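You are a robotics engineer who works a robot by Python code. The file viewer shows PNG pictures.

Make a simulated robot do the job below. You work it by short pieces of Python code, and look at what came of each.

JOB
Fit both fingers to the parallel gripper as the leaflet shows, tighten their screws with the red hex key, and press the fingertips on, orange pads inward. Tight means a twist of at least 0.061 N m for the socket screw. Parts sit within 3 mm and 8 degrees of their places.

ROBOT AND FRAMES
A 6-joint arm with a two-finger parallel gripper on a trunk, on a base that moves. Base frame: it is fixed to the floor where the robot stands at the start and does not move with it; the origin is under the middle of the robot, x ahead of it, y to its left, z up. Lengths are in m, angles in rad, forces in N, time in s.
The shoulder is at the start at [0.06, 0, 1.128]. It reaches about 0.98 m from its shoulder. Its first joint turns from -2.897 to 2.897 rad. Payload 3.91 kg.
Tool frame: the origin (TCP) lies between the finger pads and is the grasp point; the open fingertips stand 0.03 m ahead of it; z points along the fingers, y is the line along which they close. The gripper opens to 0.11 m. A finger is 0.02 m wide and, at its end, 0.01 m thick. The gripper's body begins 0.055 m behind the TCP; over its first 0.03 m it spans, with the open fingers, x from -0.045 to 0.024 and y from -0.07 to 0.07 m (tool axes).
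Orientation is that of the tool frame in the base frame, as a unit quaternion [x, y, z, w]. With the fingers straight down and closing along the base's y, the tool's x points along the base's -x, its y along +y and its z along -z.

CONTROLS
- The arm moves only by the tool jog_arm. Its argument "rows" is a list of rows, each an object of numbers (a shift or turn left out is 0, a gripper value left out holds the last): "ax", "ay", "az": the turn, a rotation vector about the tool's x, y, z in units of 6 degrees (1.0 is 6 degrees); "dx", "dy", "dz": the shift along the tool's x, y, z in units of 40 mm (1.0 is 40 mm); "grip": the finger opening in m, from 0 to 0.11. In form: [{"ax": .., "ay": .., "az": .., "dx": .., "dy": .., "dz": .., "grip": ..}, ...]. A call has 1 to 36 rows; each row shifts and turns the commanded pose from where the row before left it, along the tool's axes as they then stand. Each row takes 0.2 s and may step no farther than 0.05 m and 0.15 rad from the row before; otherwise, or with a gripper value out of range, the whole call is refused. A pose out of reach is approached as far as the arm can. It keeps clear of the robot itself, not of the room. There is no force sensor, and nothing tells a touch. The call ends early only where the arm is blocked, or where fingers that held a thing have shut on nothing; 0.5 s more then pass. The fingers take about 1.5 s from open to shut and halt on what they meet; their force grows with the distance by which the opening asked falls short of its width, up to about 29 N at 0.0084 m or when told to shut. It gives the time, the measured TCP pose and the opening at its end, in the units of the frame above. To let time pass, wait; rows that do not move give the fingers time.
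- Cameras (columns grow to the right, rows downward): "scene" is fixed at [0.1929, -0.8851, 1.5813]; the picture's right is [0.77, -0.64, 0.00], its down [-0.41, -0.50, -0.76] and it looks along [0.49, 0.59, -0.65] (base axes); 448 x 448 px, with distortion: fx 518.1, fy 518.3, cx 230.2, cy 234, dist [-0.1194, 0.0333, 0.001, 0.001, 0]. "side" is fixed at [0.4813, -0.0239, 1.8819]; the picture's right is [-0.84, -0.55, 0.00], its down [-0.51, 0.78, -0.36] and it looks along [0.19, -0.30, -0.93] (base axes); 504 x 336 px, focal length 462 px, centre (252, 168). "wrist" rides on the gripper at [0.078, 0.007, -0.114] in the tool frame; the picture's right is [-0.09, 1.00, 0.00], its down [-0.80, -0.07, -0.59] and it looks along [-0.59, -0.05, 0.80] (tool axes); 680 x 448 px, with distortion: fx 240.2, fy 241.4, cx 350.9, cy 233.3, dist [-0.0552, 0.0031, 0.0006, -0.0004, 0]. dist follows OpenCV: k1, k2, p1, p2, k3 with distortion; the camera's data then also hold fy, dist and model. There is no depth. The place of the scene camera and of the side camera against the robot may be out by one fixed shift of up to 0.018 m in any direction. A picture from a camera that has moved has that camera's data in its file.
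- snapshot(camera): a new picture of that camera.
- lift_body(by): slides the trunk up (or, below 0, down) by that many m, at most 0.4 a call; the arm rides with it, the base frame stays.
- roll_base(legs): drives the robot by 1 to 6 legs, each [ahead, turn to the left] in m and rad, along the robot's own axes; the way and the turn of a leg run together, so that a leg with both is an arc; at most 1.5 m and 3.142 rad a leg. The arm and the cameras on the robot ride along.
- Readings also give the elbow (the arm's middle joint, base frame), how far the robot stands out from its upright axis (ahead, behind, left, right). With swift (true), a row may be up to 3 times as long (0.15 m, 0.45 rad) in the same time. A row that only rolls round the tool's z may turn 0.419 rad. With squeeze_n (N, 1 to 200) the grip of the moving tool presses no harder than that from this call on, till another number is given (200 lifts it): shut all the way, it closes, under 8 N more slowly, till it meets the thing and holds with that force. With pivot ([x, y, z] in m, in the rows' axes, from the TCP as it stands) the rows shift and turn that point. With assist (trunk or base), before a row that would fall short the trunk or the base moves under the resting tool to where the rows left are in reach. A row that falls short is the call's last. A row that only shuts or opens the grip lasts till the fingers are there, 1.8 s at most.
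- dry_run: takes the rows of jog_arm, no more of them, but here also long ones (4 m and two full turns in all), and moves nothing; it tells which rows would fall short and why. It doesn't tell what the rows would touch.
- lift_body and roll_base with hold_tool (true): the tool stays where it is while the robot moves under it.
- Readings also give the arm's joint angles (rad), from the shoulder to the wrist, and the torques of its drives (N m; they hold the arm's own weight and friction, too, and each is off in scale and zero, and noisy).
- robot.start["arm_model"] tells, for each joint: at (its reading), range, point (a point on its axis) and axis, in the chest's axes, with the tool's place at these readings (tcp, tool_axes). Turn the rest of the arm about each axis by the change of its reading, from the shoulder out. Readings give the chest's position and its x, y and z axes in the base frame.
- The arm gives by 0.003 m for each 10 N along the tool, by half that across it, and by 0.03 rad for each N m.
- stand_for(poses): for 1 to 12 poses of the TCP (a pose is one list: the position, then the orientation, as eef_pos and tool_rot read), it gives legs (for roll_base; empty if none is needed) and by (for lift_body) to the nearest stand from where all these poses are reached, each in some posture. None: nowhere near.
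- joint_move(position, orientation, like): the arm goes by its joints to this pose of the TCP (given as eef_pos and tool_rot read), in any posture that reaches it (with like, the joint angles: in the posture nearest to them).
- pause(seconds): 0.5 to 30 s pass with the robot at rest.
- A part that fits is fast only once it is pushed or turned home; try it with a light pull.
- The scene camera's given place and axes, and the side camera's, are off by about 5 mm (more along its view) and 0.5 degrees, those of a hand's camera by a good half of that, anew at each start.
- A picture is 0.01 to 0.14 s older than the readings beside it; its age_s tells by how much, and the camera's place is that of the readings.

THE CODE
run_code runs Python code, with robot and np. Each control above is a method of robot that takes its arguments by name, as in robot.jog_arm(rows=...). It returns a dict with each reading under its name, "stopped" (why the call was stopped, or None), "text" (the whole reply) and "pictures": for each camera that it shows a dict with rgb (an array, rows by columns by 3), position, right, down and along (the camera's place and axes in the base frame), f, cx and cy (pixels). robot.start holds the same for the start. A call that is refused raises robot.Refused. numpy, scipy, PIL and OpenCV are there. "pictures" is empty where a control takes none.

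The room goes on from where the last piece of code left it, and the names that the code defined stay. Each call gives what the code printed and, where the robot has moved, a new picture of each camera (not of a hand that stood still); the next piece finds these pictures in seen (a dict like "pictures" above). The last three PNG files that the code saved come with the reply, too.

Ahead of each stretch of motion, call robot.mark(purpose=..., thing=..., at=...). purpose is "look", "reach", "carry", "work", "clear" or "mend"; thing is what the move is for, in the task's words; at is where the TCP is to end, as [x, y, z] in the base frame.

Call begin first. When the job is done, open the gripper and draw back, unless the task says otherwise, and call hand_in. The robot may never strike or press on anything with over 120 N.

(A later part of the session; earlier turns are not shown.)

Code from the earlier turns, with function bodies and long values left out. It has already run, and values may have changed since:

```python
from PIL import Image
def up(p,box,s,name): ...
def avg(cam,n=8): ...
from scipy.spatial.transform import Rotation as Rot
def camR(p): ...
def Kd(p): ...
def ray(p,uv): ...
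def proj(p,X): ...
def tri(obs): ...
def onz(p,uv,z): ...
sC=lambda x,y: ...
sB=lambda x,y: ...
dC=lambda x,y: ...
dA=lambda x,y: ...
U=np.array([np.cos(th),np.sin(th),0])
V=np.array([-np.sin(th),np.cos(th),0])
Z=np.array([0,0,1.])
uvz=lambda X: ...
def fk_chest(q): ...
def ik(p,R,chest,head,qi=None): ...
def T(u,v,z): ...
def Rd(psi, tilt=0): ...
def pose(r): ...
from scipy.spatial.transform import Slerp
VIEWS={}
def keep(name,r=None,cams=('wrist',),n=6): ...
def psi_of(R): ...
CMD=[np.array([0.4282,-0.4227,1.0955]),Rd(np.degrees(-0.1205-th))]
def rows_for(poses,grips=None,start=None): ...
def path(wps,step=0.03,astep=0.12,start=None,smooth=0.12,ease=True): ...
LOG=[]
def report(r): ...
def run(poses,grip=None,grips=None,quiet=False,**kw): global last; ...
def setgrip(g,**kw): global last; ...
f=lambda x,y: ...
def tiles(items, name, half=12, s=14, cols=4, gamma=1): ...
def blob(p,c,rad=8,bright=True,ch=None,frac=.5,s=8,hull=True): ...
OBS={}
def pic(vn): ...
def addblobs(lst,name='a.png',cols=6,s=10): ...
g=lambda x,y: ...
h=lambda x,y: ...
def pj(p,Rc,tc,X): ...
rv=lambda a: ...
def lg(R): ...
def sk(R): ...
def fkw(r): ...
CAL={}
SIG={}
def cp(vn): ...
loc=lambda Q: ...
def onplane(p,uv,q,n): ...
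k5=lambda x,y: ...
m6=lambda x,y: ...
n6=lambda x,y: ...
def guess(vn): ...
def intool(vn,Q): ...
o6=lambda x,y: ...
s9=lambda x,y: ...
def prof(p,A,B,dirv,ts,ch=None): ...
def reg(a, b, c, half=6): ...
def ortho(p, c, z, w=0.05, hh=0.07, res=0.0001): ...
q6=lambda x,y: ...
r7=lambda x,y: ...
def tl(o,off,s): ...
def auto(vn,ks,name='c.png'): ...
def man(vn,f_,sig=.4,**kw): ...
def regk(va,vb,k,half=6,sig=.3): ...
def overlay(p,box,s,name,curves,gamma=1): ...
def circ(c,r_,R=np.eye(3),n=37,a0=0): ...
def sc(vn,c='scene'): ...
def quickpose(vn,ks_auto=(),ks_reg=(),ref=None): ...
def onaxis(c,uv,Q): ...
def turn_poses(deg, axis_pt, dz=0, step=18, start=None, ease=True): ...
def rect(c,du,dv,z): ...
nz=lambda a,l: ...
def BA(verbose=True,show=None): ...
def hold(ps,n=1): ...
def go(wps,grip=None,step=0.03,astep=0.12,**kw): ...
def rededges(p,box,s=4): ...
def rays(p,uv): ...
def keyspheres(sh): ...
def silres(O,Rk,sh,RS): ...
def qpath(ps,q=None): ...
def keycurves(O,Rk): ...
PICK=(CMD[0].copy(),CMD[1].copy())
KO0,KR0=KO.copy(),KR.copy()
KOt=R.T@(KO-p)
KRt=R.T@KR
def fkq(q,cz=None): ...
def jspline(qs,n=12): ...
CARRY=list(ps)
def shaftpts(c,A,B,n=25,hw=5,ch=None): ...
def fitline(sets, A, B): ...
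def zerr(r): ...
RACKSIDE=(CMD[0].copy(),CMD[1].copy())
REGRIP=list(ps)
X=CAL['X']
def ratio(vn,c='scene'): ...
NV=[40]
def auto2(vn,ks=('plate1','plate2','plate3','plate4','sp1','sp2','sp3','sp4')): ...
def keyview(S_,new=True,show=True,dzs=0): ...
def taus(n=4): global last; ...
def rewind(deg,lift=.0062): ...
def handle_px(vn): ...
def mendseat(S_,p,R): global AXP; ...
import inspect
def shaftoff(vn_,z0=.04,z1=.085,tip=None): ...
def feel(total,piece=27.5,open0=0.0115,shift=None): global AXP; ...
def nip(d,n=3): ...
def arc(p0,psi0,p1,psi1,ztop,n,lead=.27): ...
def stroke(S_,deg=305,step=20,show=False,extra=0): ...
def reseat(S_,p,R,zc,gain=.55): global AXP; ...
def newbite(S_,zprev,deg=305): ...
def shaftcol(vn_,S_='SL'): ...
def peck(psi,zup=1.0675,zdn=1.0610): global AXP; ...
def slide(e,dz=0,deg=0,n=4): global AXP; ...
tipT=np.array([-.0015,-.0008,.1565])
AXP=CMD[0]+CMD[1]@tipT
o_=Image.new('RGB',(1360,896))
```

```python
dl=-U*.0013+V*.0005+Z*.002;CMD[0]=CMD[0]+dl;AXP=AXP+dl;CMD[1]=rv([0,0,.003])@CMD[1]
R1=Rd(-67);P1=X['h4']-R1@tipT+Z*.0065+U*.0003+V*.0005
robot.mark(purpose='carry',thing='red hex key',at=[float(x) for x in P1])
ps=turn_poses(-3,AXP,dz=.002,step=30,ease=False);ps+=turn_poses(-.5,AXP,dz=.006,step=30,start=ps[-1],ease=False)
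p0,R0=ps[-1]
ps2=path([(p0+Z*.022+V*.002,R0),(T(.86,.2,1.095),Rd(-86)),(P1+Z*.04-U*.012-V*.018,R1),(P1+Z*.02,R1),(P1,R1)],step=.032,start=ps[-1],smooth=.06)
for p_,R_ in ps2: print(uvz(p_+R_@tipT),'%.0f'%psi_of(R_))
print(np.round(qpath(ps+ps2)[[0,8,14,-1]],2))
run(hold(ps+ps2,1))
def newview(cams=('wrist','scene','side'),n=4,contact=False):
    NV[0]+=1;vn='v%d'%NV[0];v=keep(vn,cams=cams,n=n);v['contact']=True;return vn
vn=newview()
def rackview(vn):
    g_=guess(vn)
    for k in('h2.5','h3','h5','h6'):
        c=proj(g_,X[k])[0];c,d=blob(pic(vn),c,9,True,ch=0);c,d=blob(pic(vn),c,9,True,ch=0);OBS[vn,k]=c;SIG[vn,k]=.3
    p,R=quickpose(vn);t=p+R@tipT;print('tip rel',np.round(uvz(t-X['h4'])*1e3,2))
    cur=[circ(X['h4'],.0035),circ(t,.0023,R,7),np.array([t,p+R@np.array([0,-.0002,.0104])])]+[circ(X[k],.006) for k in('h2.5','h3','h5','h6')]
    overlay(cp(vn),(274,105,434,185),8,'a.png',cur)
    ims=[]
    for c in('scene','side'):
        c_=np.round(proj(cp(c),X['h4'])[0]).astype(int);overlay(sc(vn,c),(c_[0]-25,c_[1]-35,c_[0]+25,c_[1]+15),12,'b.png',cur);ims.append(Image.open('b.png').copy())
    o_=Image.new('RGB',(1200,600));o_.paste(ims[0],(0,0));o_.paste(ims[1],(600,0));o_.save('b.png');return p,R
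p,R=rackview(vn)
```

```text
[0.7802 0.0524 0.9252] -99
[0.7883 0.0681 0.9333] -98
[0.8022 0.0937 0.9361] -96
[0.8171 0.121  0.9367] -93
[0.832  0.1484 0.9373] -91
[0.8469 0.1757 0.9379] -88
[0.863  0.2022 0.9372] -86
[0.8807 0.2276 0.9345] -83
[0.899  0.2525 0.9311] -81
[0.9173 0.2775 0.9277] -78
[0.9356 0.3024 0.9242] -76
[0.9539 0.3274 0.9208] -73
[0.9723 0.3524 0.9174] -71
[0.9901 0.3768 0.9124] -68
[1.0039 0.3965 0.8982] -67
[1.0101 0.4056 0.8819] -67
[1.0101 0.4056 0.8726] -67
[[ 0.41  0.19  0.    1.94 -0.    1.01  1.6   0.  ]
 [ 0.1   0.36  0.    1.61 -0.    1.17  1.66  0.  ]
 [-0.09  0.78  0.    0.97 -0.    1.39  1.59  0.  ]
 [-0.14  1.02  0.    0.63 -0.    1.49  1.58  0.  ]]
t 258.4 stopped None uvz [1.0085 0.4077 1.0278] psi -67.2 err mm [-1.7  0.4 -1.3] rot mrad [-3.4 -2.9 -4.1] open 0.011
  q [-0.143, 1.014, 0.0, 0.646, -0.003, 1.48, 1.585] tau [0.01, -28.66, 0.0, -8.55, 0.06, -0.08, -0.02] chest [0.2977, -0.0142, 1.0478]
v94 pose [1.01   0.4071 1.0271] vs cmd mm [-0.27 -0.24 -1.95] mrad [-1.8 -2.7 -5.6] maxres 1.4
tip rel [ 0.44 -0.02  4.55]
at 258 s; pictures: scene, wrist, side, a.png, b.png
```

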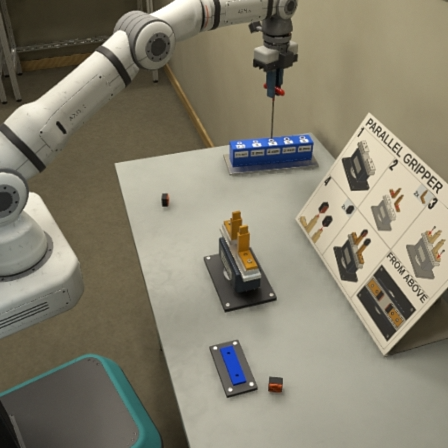

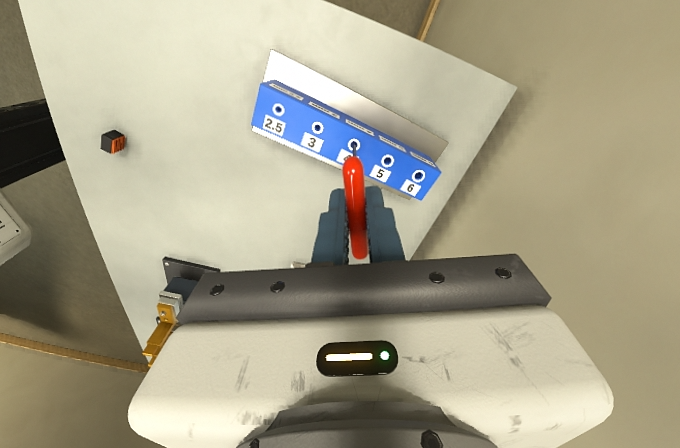

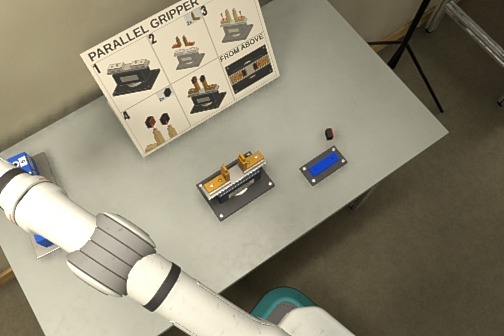

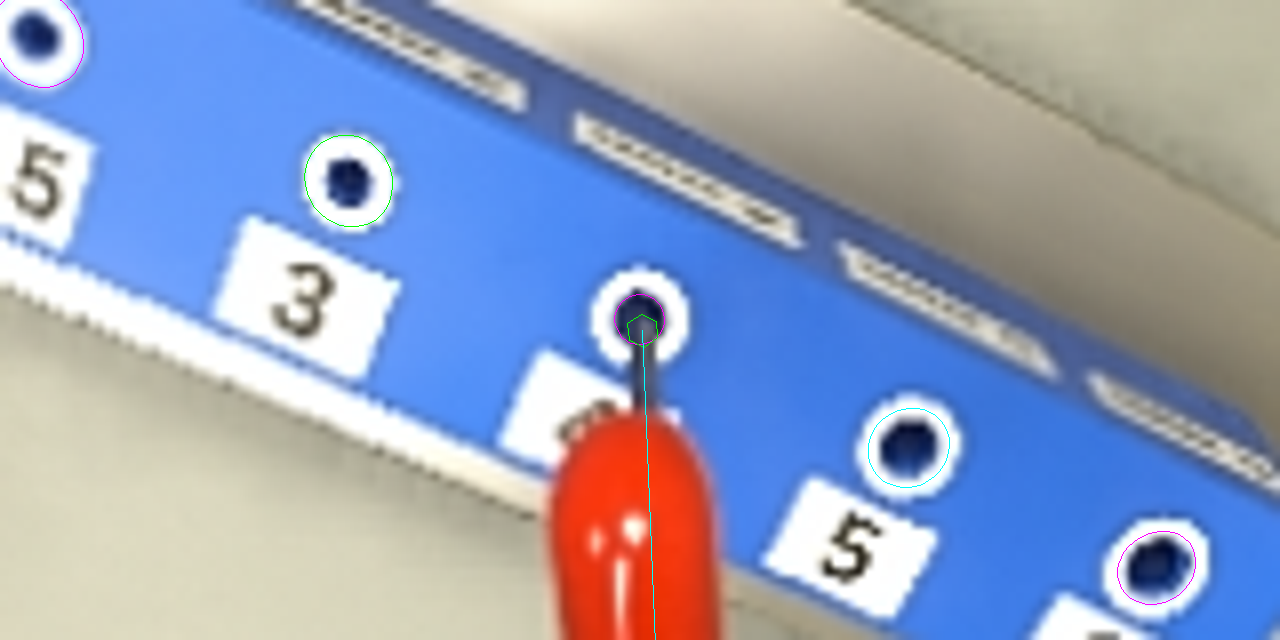

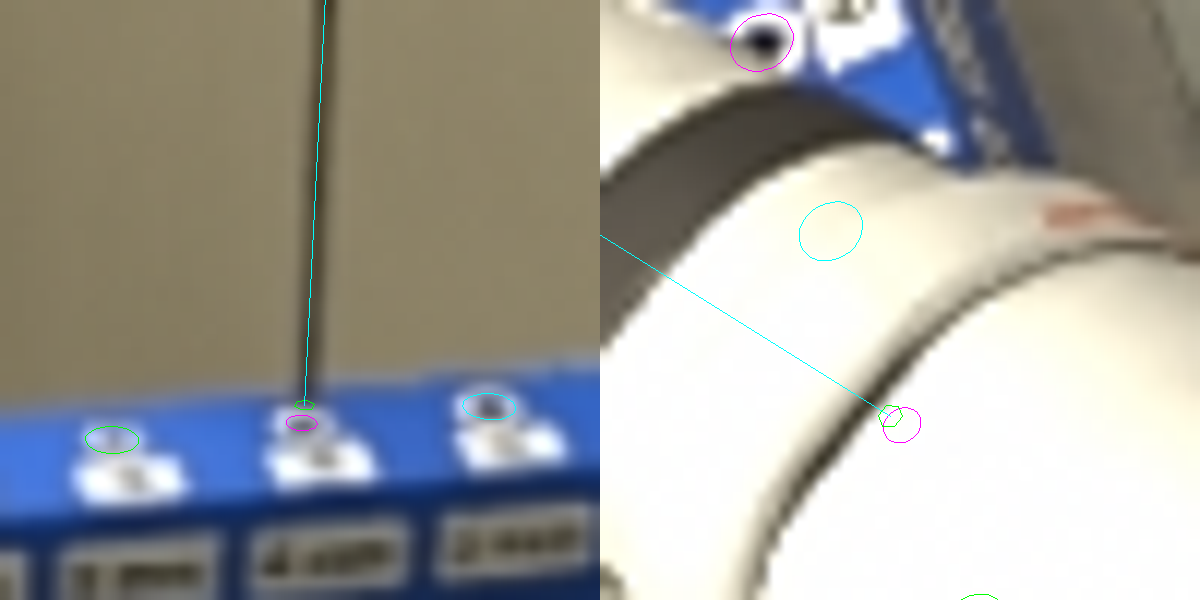

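```python
P0=CMD[0].copy();R0=CMD[1];e=-U*.0004
robot.mark(purpose='carry',thing='red hex key',at=[float(x) for x in np.r_[(P0+e)[:2],.9725]])
r=run([(P0+e-Z*.002,R0),(P0+e-Z*.0055,R0),(P0+e-Z*.0105,R0)]);print(zerr(r))
if zerr(r)<1.2 and r['joint torques'][1]<-25:
    r=go([(np.r_[(P0+e)[:2],.9722],R0)],step=.014);print(zerr(r))
    vn=newview();p,R=rackview(vn)
```

```text
t 259.4 stopped None uvz [1.0084 0.4063 1.0175] psi -67.2 err mm [-1.4 -1.  -1.1] rot mrad [-3.4 -2.9 -4.1] open 0.011
  q [-0.143, 1.009, 0.0, 0.681, -0.003, 1.45, 1.585] tau [0.69, -27.78, 0.32, -9.37, 0.0, 0.03, -0.08] chest [0.2978, -0.0142, 1.0478]
-0.8696994664754154
t 261.2 stopped None uvz [1.0085 0.4059 0.9712] psi -67.2 err mm [-1.4 -1.4 -1. ] rot mrad [-1.5 -3.7 -4.1] open 0.011
  q [-0.143, 1.023, 0.0, 0.778, -0.002, 1.337, 1.585] tau [0.66, -28.22, -0.01, -8.33, -0.01, -0.04, -0.09] chest [0.2978, -0.0142, 1.0478]
-0.7584390092774118
v95 pose [1.0092 0.4065 0.9712] vs cmd mm [-0.69 -0.82 -1.02] mrad [-0.3 -3.5 -5.1] maxres 1.6
tip rel [ -0.25  -0.37 -51.37]
at 261 s; pictures: scene, wrist, side, a.png, b.png
```

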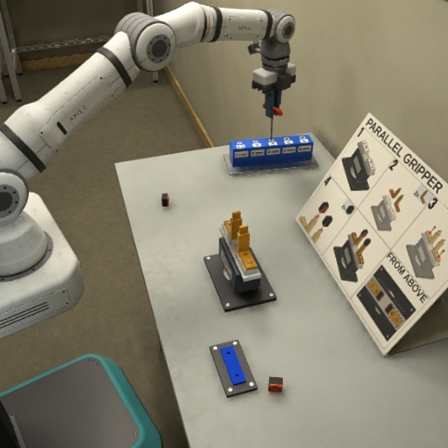

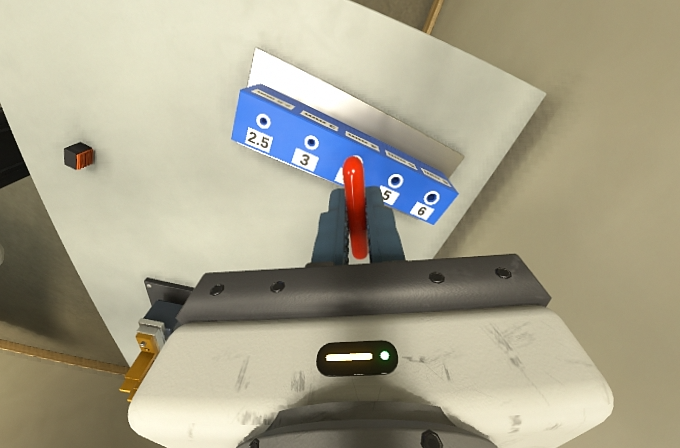

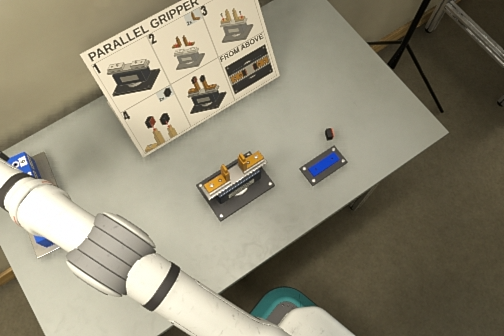

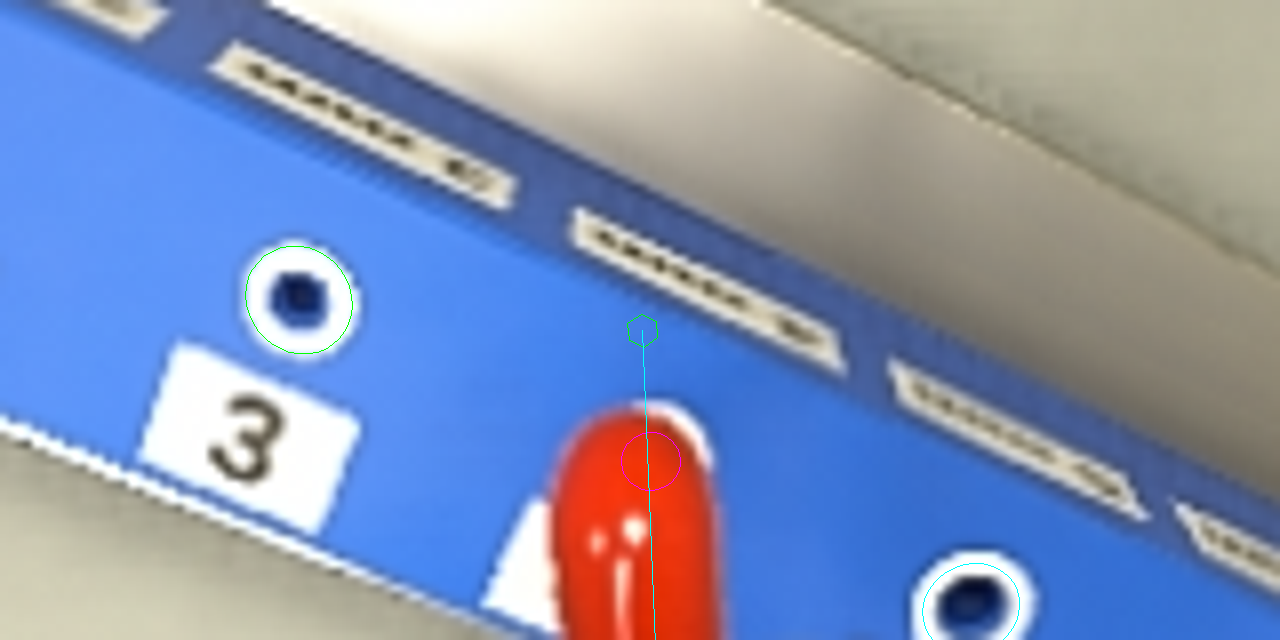

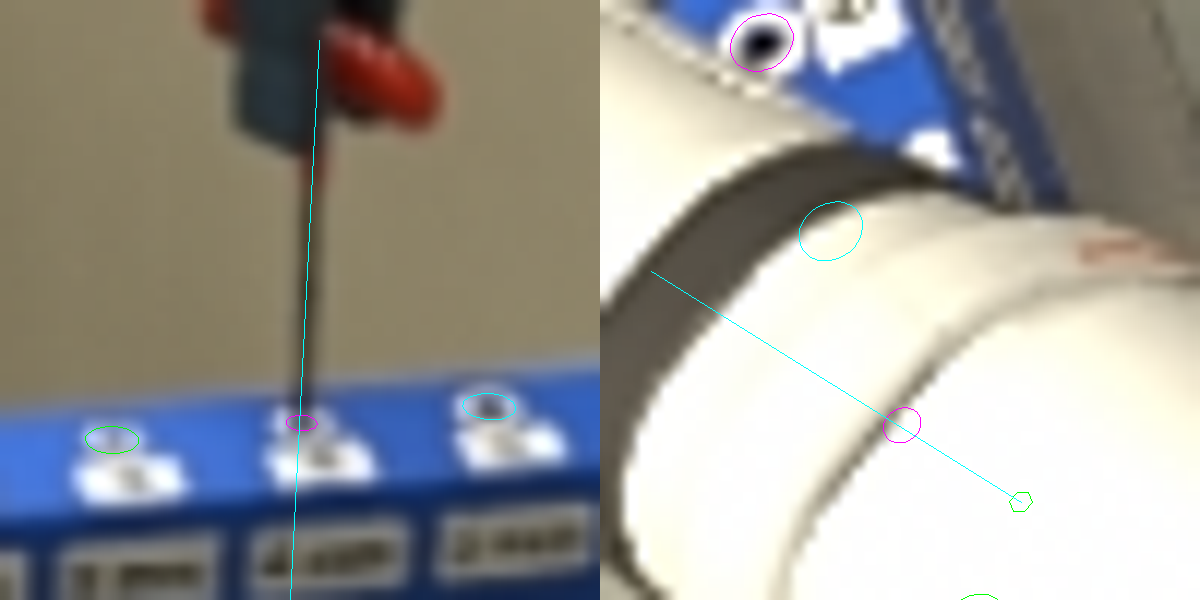

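```python
robot.mark(purpose='reach',thing='red hex key, by its neck',at=[float(x) for x in RACKSIDE[0]])
nm=RACKSIDE[1][:,1];M=np.eye(3)-2*np.outer(nm,nm)
back=[(p_,M@R_@np.diag([1.,-1,1])) for p_,R_ in REGRIP[::-1]]
print(psi_of(back[0][1]),psi_of(back[-1][1]))
P0=CMD[0].copy();R0=CMD[1]
ps=[(P0+Z*.006,R0),(P0+Z*.019,R0)]+back[:-1]
print(np.round(qpath(ps)[::4],2))
setgrip(.028)
run(hold(ps))
vn=newview();overlay(guess(vn),(270,70,440,270),5,'a.png',[np.array([X['h4'],X['h4']+Z*.095])])
```

```text
-67.0 23.0
[[-0.14  1.03  0.    0.75 -0.    1.37  1.58  0.  ]
 [-0.15  0.97  0.    0.77 -0.03  1.37  1.5   0.  ]
 [-0.18  0.79  0.    1.12 -0.14  1.04  1.11  0.  ]
 [-0.18  0.65  0.    1.41 -0.19  0.7   0.69  0.  ]
 [-0.15  0.57  0.    1.62 -0.06  0.39  0.11  0.  ]]
t 262.0 stopped None uvz [1.0087 0.4058 0.9709] psi -67.2 err mm [-1.1 -1.5 -1.3] rot mrad [-1.5 -3.7 -4.1] open 0.0279
  q [-0.143, 1.025, 0.0, 0.777, -0.002, 1.337, 1.583] tau [-0.05, -27.24, 0.36, -9.05, 0.06, 0.02, -0.05] chest [0.2977, -0.0142, 1.0478]
t 266.7 stopped None uvz [0.975  0.39   0.9678] psi 22.7 err mm [-2.7 -2.4 -1. ] rot mrad [-0.3 -5.3 -6.3] open 0.0279
  q [-0.143, 0.649, 0.0, 1.602, -0.026, 0.314, 0.037] tau [0.07, -21.85, 0.17, -8.42, 0.03, -0.66, -0.1] chest [0.2978, -0.0142, 1.0478]
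at 267 s; pictures: scene, wrist, side, a.png
```

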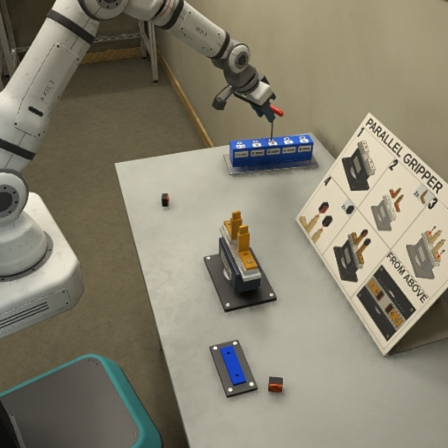

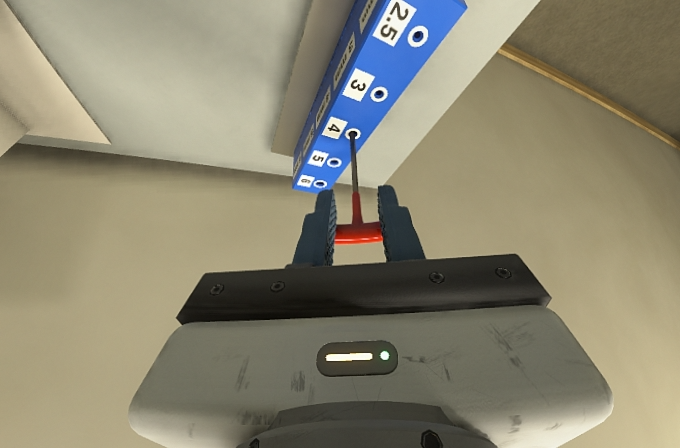

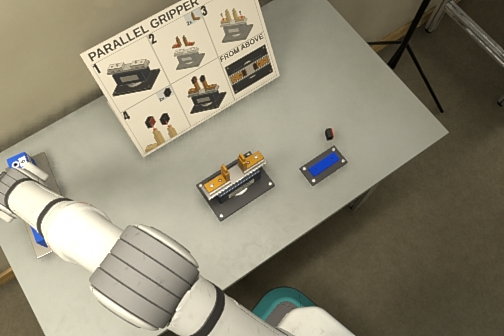

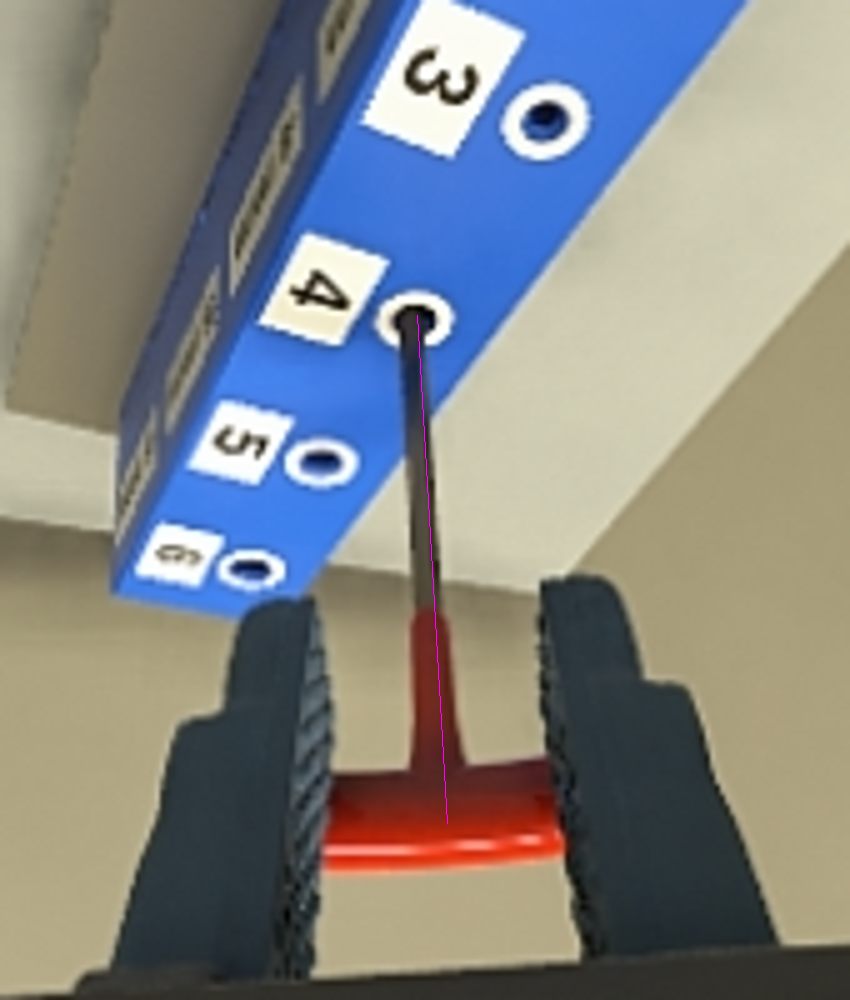

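```python
def rackmarks(vn):
    g_=guess(vn)
    for k in('h2.5','h3','h5','h6'):
        c=proj(g_,X[k])[0];e=proj(g_,circ(X[k],.007,n=13));rad=int(np.ceil(np.linalg.norm(e-c,axis=1).max()*1.35))
        if c[1]<rad+2: continue
        c,d=blob(pic(vn),c,rad,True,ch=0);c,d=blob(pic(vn),c,rad,True,ch=0);OBS[vn,k]=c;SIG[vn,k]=.3
    return quickpose(vn)
p,R=rackmarks(vn);err=p-CMD[0]
p6,R6=CAL['tool']['v36'] if 'v36' in CAL['tool'] else rackmarks('v36')
print(uvz(p6),uvz(p6-RACKSIDE[0])*1e3)
Pt=p6-np.clip(err,-.002,.002)*.8;print(uvz(Pt))
robot.mark(purpose='reach',thing='red hex key, by its neck',at=[float(x) for x in Pt])
d=Pt-RACKSIDE[0]
run([((CMD[0]+REGRIP[0][0]+d)/2,CMD[1]),(REGRIP[0][0]+d,CMD[1]),(Pt,CMD[1])],grips=[.022,.018,.018])
setgrip(0)
vn=newview();p,R=rackmarks(vn)
o_=Image.new('RGB',(1200,750))
for i,vn_ in enumerate(('v35',vn)): o_.paste(Image.fromarray(np.uint8(np.clip(pic(vn_)['rgb'],0,255))).crop((298,115,418,265)).resize((600,750),Image.BICUBIC),(600*i,0))
o_.save('a.png')
```

```text
v96 pose [0.9757 0.3913 0.9682] vs cmd mm [-1.99 -1.15 -0.65] mrad [ 1.2 -3.  -7. ] maxres 1.5
v36 pose [0.9914 0.3974 0.9537] vs cmd mm [-0.2  -0.98 -0.99] mrad [-2.4  1.8 -5.7] maxres 1.0
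[0.9914 0.3974 0.9537] [-0.1954 -0.9823 -0.9909]
[0.9928 0.3982 0.9543]
t 267.8 stopped None uvz [0.9888 0.3966 0.9533] psi 22.7 err mm [-3.9 -1.6 -1. ] rot mrad [-0.3 -5.3 -6.3] open 0.0179
  q [-0.143, 0.703, 0.0, 1.546, -0.024, 0.316, 0.035] tau [0.14, -23.43, -0.39, -7.85, -0.01, -0.67, -0.08] chest [0.2975, -0.0142, 1.0478]
t 268.6 stopped None uvz [0.9891 0.3967 0.9529] psi 22.7 err mm [-3.7 -1.4 -1.4] rot mrad [-0.3 -5.3 -6.3] open 0.0057
  q [-0.143, 0.705, 0.0, 1.545, -0.024, 0.316, 0.035] tau [0.16, -23.09, -0.17, -8.06, -0.01, -0.61, -0.04] chest [0.2977, -0.0142, 1.0478]
v97 pose [0.9905 0.3974 0.9535] vs cmd mm [-2.24 -0.74 -0.75] mrad [ 1.1 -2.5 -6.3] maxres 2.0
at 269 s; pictures: scene, wrist, side, a.png
```

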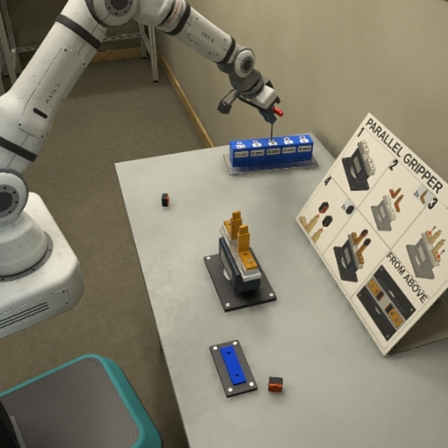

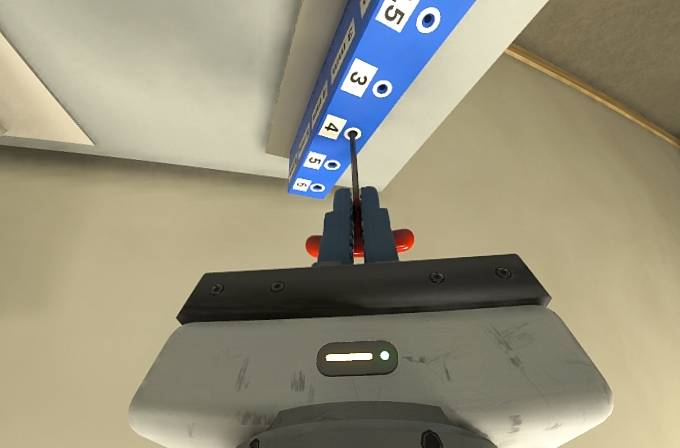

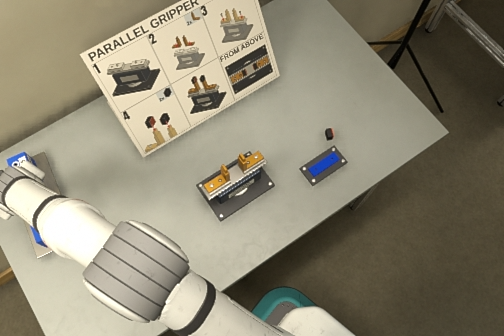

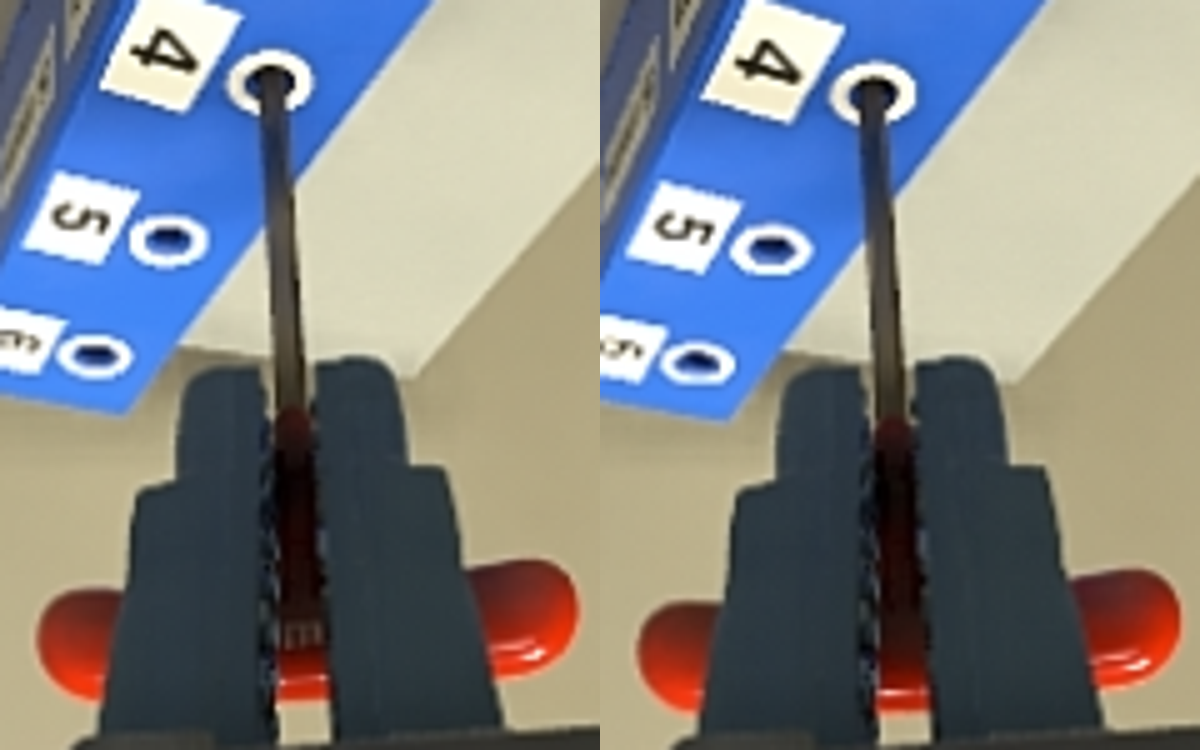

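```python
Pt=PICK[0]+Z*.0022+U*.001
robot.mark(purpose='carry',thing='red hex key, back to its place',at=[float(x) for x in Pt])
P0=CMD[0].copy();R0=CMD[1]
ps=[(P0+Z*h,R0) for h in(.005,.016,.032,.05,.068,.084)]+[(p_+U*.001+Z*.0022,R_) for p_,R_ in CARRY[::-1][2:]]+[(Pt,PICK[1])]
prev=(P0,R0);print(np.round(max(np.linalg.norm(b[0]-a[0]) for a,b in zip(ps,ps[1:])),3),np.round(max(Rot.from_matrix(a[1].T@b[1]).magnitude() for a,b in zip(ps,ps[1:])),3),len(ps))
print(np.round(qpath(ps)[[0,5,12,20,28,-1]],2))
r=run(ps[:36]);print(zerr(r))
```

```text
0.042 0.138 39
[[-0.14  0.7   0.    1.53 -0.01  0.34  0.02  0.  ]
 [-0.14  0.61  0.    1.46 -0.01  0.5   0.02  0.  ]
 [ 0.22  0.29  0.    1.79  0.04  0.45  0.04  0.  ]
 [ 0.79  0.28  0.    1.82  0.3   0.61  0.29  0.  ]
 [ 1.19  0.66  0.    1.47  0.72  0.93  0.7   0.  ]
 [ 1.36  1.19  0.    1.11  1.14  1.11  0.98  0.  ]]
t 276.3 stopped None uvz [ 0.807  -0.4347  0.8541] psi 201.4 err mm [-3.7 -0.6 -2.4] rot mrad [-0.4 -5.5 -3.4] open 0.0057
  q [1.365, 1.136, 0.0, 1.138, 1.133, 1.122, 0.998] tau [0.46, -28.07, 0.36, -7.47, 0.79, 0.38, -0.13] chest [0.2974, -0.0141, 1.0478]
-2.0417085630369813
at 276 s; pictures: scene, wrist, side
```

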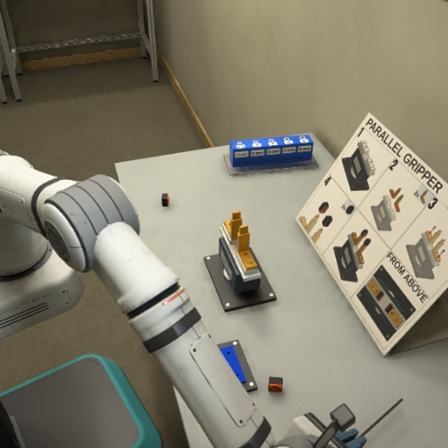

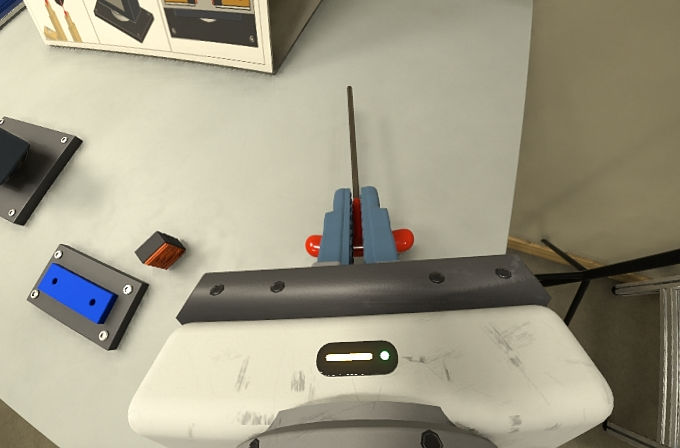

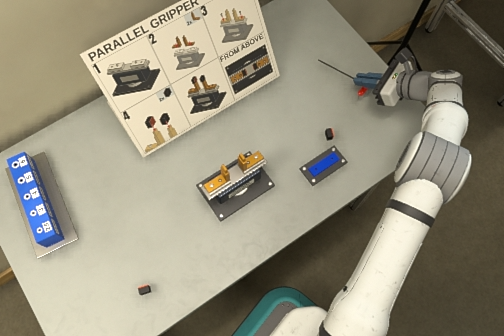

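```python
Pt=PICK[0]+Z*.0026+U*.002;robot.mark(purpose='carry',thing='red hex key, back to its place',at=[float(x) for x in Pt])
r=run([(Pt+Z*.016,PICK[1]),(Pt+Z*.007,PICK[1]),(Pt+Z*.002,PICK[1]),(Pt,PICK[1])]);print(zerr(r))
robot.mark(purpose='clear',thing='red hex key',at=[float(x) for x in Pt])
setgrip(.02)
vn=newview()
o_=Image.new('RGB',(1320,440))
for i,vn_ in enumerate(('v32','v33',vn)):
    c=np.round(proj(guess(vn_),X['tRD'])[0]).astype(int);o_.paste(Image.fromarray(np.uint8(255*(np.clip(pic(vn_)['rgb'],0,255)/255)**.7)).crop((c[0]-45,c[1]-30,c[0]+43,c[1]+58)).resize((440,440),Image.BICUBIC),(440*i,0))
o_.save('a.png')
print([(v_,k) for v_,k in OBS if k.startswith(('tR','tL'))])
```

```text
t 277.4 stopped None uvz [ 0.8083 -0.434   0.8289] psi 201.5 err mm [-3.4  0.2 -1. ] rot mrad [-1.3 -1.  -0.7] open 0.0057
  q [1.363, 1.185, 0.0, 1.114, 1.145, 1.112, 0.976] tau [-0.24, -27.71, 0.4, -7.97, 0.76, 0.42, -0.12] chest [0.2975, -0.0143, 1.0478]
-1.1448537613397702
t 278.2 stopped None uvz [ 0.8083 -0.434   0.8284] psi 201.5 err mm [-3.4  0.2 -1.5] rot mrad [-1.3 -1.  -0.7] open 0.0204
  q [1.363, 1.185, 0.0, 1.112, 1.145, 1.112, 0.976] tau [0.03, -27.99, 0.17, -7.56, 0.76, 0.43, -0.07] chest [0.2975, -0.0143, 1.0478]
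[('v14', 'tLA'), ('v13', 'tLA'), ('v14', 'tLB'), ('v13', 'tLB'), ('v14', 'tLC'), ('v13', 'tLC'), ('v14', 'tLD'), ('v13', 'tLD'), ('v13', 'tRA'), ('v1', 'tRA'), ('v13', 'tRB'), ('v1', 'tRB'), ('v13', 'tRC'), ('v1', 'tRC'), ('v13', 'tRD'), ('v1', 'tRD'), ('v13', 'tRbot'), ('v1', 'tRbot'), ('v30', 'tLB'), ('v30', 'tLA'), ('v30', 'tLD'), ('v30', 'tLC')]
at 278 s; pictures: scene, wrist, side, a.png
```

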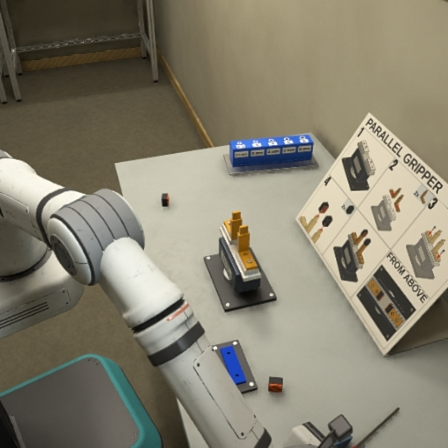

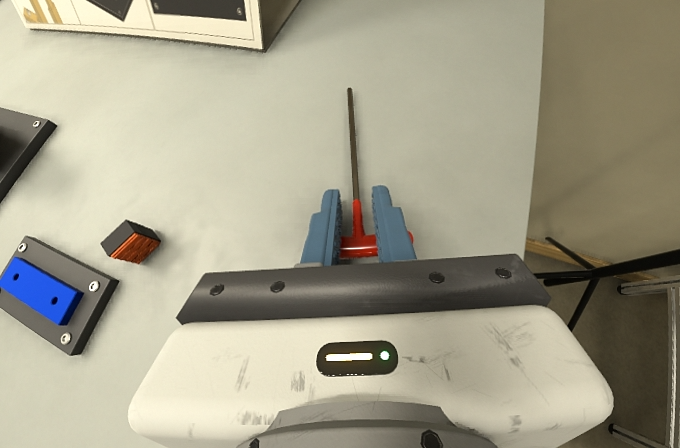

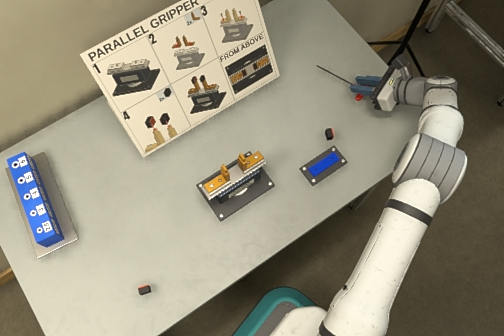

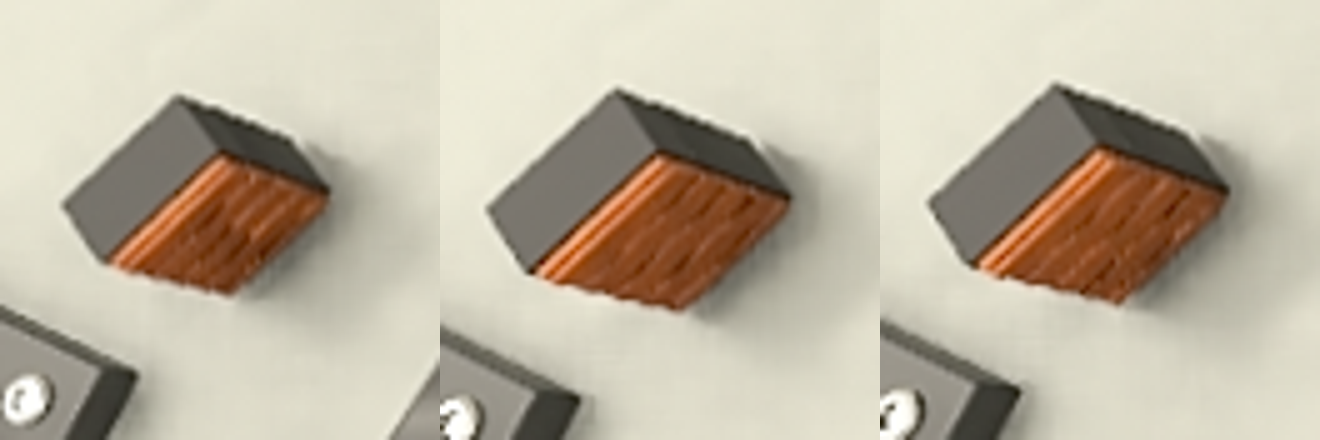

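```python
o_=Image.new('RGB',(1400,900))
def cr(vn_,box,s,rot=0): return Image.fromarray(np.uint8(255*(np.clip(pic(vn_)['rgb'],0,255)/255)**.8)).crop(box).resize(((box[2]-box[0])*s,(box[3]-box[1])*s),Image.BICUBIC).rotate(rot,expand=True)
o_.paste(cr('v93',(478,95,578,195),7,90),(0,0));o_.paste(cr('v86',(535,130,635,215),8,90),(710,0));o_.save('a.png')
```

```text
at 278 s; pictures: a.png
```

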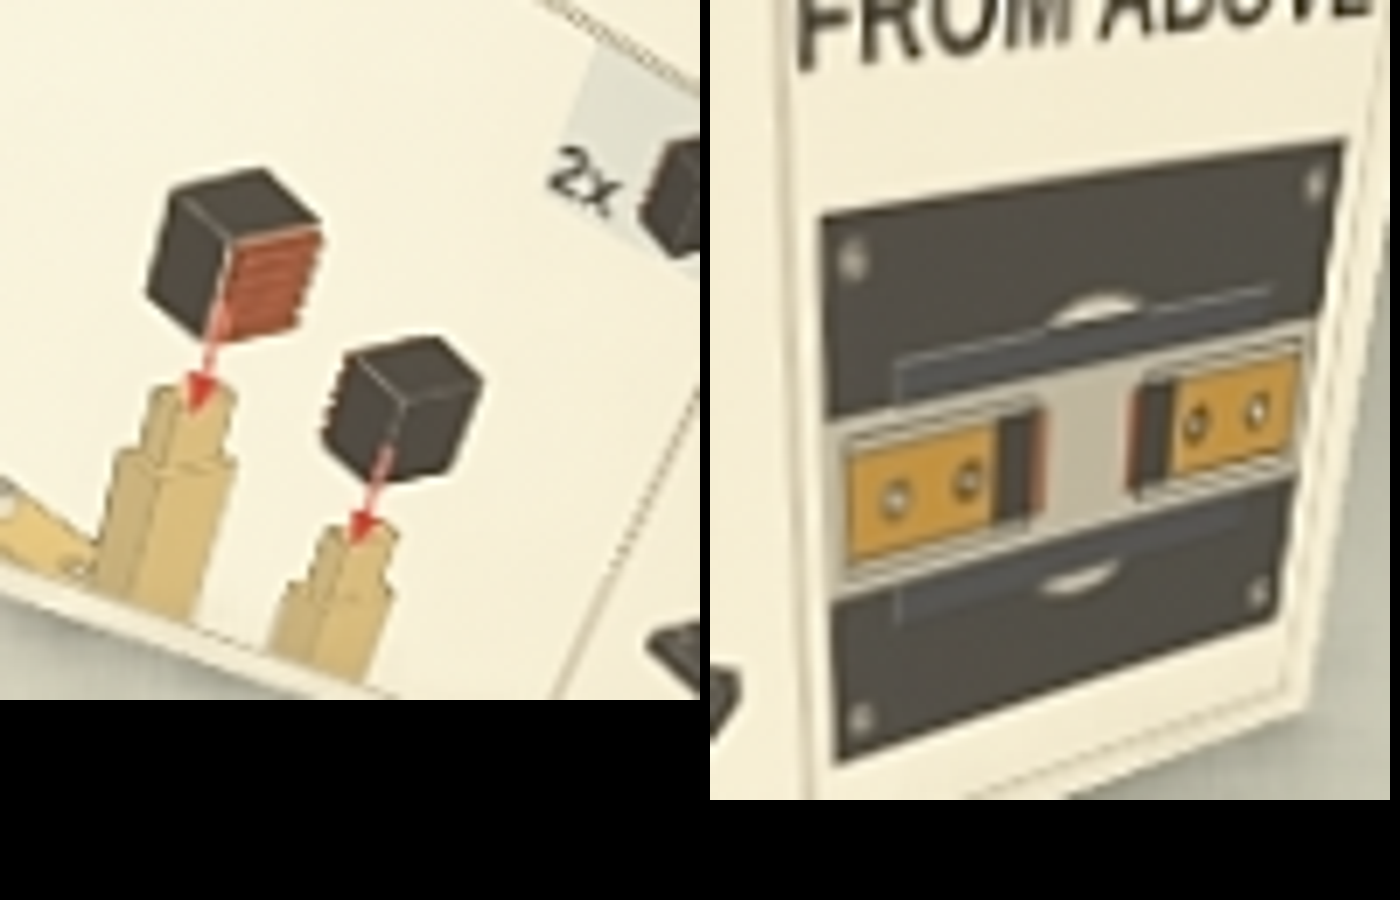

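```python
dl=-U*.0015-Z*.0005;CMD[0]=CMD[0]+dl;CMD[1]=rv(-V*.003-Z*.003)@CMD[1]
cR=np.mean([X['tR'+k] for k in 'ABCD'],0);w=(X['tRD']-X['tRA']+X['tRC']-X['tRB'])/2;azw=np.degrees(np.arctan2(w@V,w@U));print(uvz(cR),azw,np.linalg.norm(w))
R1=Rd(azw-90);P1=np.r_[cR[:2],.8640]+U*.001+V*.0005
robot.mark(purpose='reach',thing='first fingertip',at=[float(x) for x in np.r_[P1[:2],.837]])
P0,R0=CMD[0].copy(),CMD[1]
Rm=Slerp([0,1],Rot.from_matrix([R0,R1]))([.55]).as_matrix()[0]
ps=path([(P0+Z*.022-R0[:,2]*.006,R0),(T(.775,-.35,.895),Rm),(P1+Z*.02,R1),(P1,R1)],step=.022,astep=.125,smooth=.07)
for p_,R_ in ps: print(uvz(p_+R_[:,2]*.03),uvz(R_[:,2]))
print(np.round(qpath(ps)[::4],2))
run(hold(ps),grips=[.02]*3+[.034]*(len(ps)-2))
vn=newview();print(auto2(vn));p,R=quickpose(vn)
Q=np.array([X['tR'+k] for k in 'ABCDA'])
overlay(cp(vn),(290,130,420,230),9,'a.png',[Q,Q*[1,1,0]+Z*.8004],gamma=.7)
```

```text
[ 0.7539 -0.2792  0.824 ] -24.50985509711447 0.023748461776949895
[ 0.8316 -0.4258  0.8206] [ 0.7652  0.2968 -0.5713]
[ 0.8277 -0.423   0.8337] [ 0.7508  0.3002 -0.5883]
[ 0.8212 -0.4114  0.8427] [ 0.7015  0.3076 -0.6428]
[ 0.8135 -0.3958  0.8479] [ 0.6313  0.3092 -0.7113]
[ 0.8058 -0.3805  0.8533] [ 0.5566  0.3012 -0.7743]
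[ 0.7979 -0.3655  0.8589] [ 0.4785  0.2837 -0.831 ]
[ 0.79   -0.3507  0.8642] [ 0.3982  0.2571 -0.8805]
[ 0.7825 -0.3361  0.8656] [ 0.3168  0.2216 -0.9222]
[ 0.7756 -0.3216  0.8628] [ 0.2356  0.1779 -0.9554]
[ 0.7688 -0.3074  0.8596] [ 0.1556  0.1266 -0.9797]
[ 0.762  -0.2934  0.8567] [ 0.0782  0.0683 -0.9946]
[ 0.7567 -0.2824  0.8502] [ 0.0195  0.018  -0.9996]
[ 0.7549 -0.2787  0.8404] [ 0.  0. -1.]
[ 0.7549 -0.2787  0.834 ] [ 0.  0. -1.]
[[ 1.36  1.17  0.    1.12  1.14  1.12  0.99  0.  ]
 [ 1.3   0.97  0.    1.3   0.83  1.03  0.98  0.  ]
 [ 1.16  0.79  0.    1.51  0.39  0.88  1.06  0.  ]
 [ 1.02  0.73  0.    1.67 -0.    0.75  1.24  0.  ]]
t 281.4 stopped None uvz [ 0.7532 -0.2804  0.8631] psi -114.5 err mm [-1.8 -1.7 -0.9] rot mrad [0.1 2.8 0.6] open 0.0338
  q [1.025, 0.738, 0.0, 1.67, -0.003, 0.733, 1.243] tau [0.95, -22.06, 0.27, -7.12, 0.12, -0.09, -0.08] chest [0.2976, -0.0144, 1.0478]
['sp1', 'sp2', 'sp3', 'sp4']
v99 pose [ 0.7537 -0.2791  0.8643] vs cmd mm [-1.21 -0.4   0.29] mrad [-0.5  2.4 -1.2] maxres 2.2
at 281 s; pictures: scene, wrist, side, a.png
```

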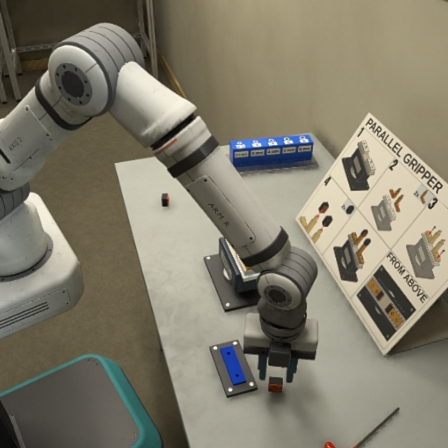

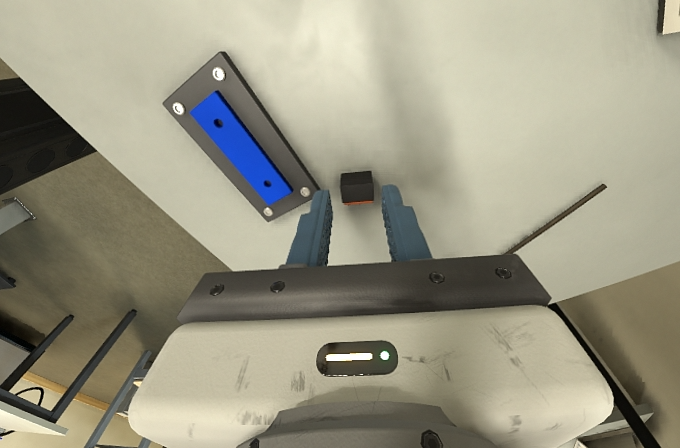

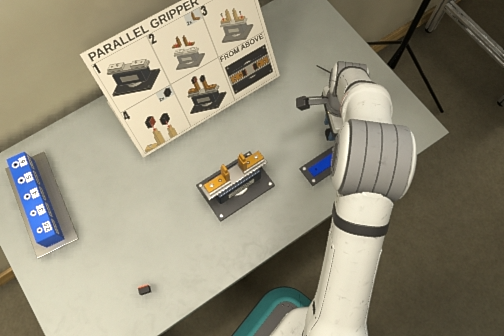

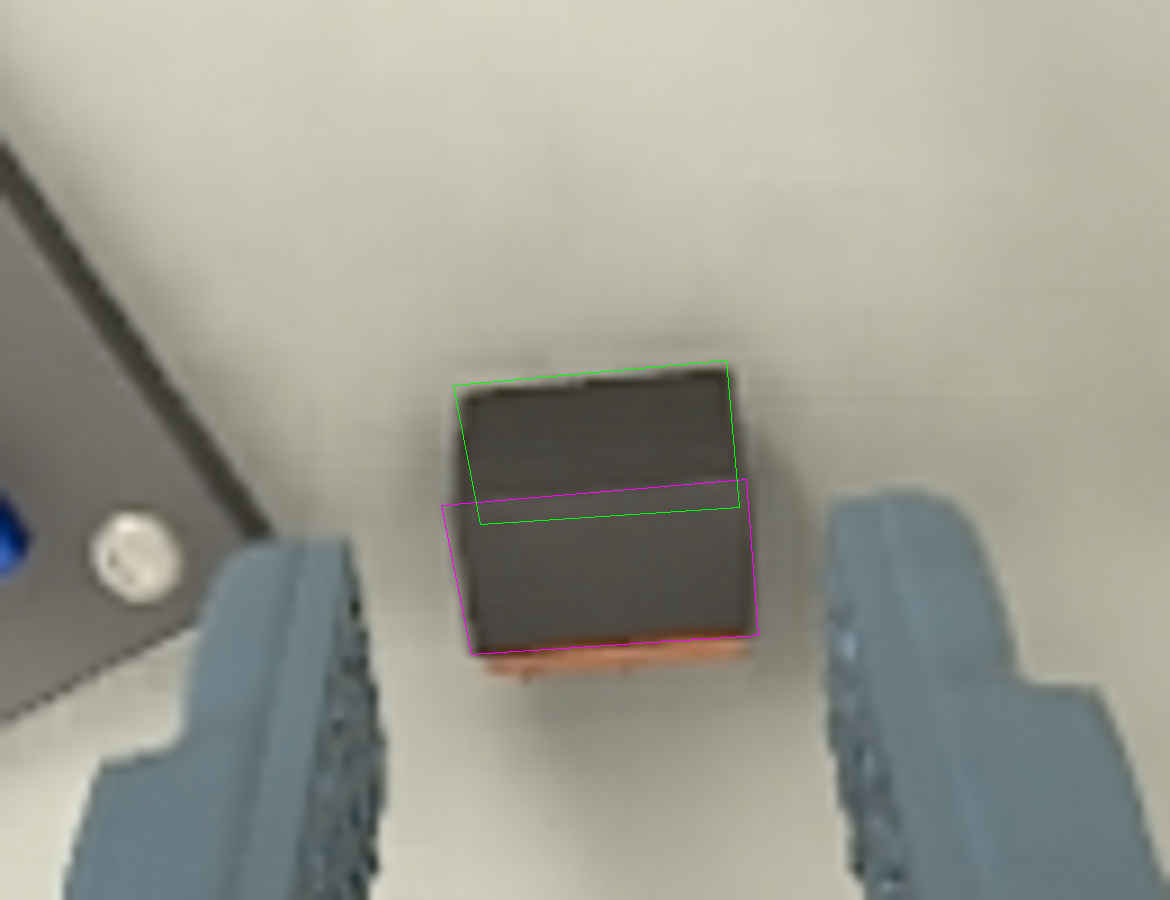

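```python
P0,R0=CMD[0].copy(),CMD[1];P1=np.r_[P0[:2],.8365]-R0[:,0]*.0003+R0[:,1]*.0003
robot.mark(purpose='reach',thing='first fingertip',at=[float(x) for x in P1])
run([(P0+(P1-P0)*f_,R0) for f_ in(.2,.55,.85,1)],grips=[.034,.034,.030,.030])
setgrip(0)
vn=newview(n=6);print(auto2(vn));p,R=quickpose(vn)
overlay(cp(vn),(310,170,410,250),12,'a.png',[Q,Q*[1,1,0]+Z*.8004],gamma=.6)
```

```text
t 282.4 stopped None uvz [ 0.7533 -0.28    0.8366] psi -114.5 err mm [-1.7 -0.9  0.1] rot mrad [0.1 2.8 0.6] open 0.0297
  q [1.026, 0.787, 0.0, 1.669, -0.003, 0.688, 1.243] tau [0.41, -23.01, 0.04, -6.57, 0.07, -0.13, -0.05] chest [0.2975, -0.0143, 1.0478]
t 283.2 stopped None uvz [ 0.7535 -0.2799  0.8365] psi -114.5 err mm [-1.6 -0.8  0. ] rot mrad [0.1 2.8 0.6] open 0.023
  q [1.026, 0.787, 0.0, 1.669, -0.003, 0.686, 1.243] tau [0.81, -22.62, 0.0, -6.64, 0.03, -0.04, -0.13] chest [0.2975, -0.0143, 1.0478]
['sp1', 'sp2', 'sp3', 'sp4']
v100 pose [ 0.7541 -0.2803  0.8364] vs cmd mm [-0.96 -1.24 -0.11] mrad [-0.8  2.7 -1.6] maxres 2.7
at 283 s; pictures: scene, wrist, side, a.png
```

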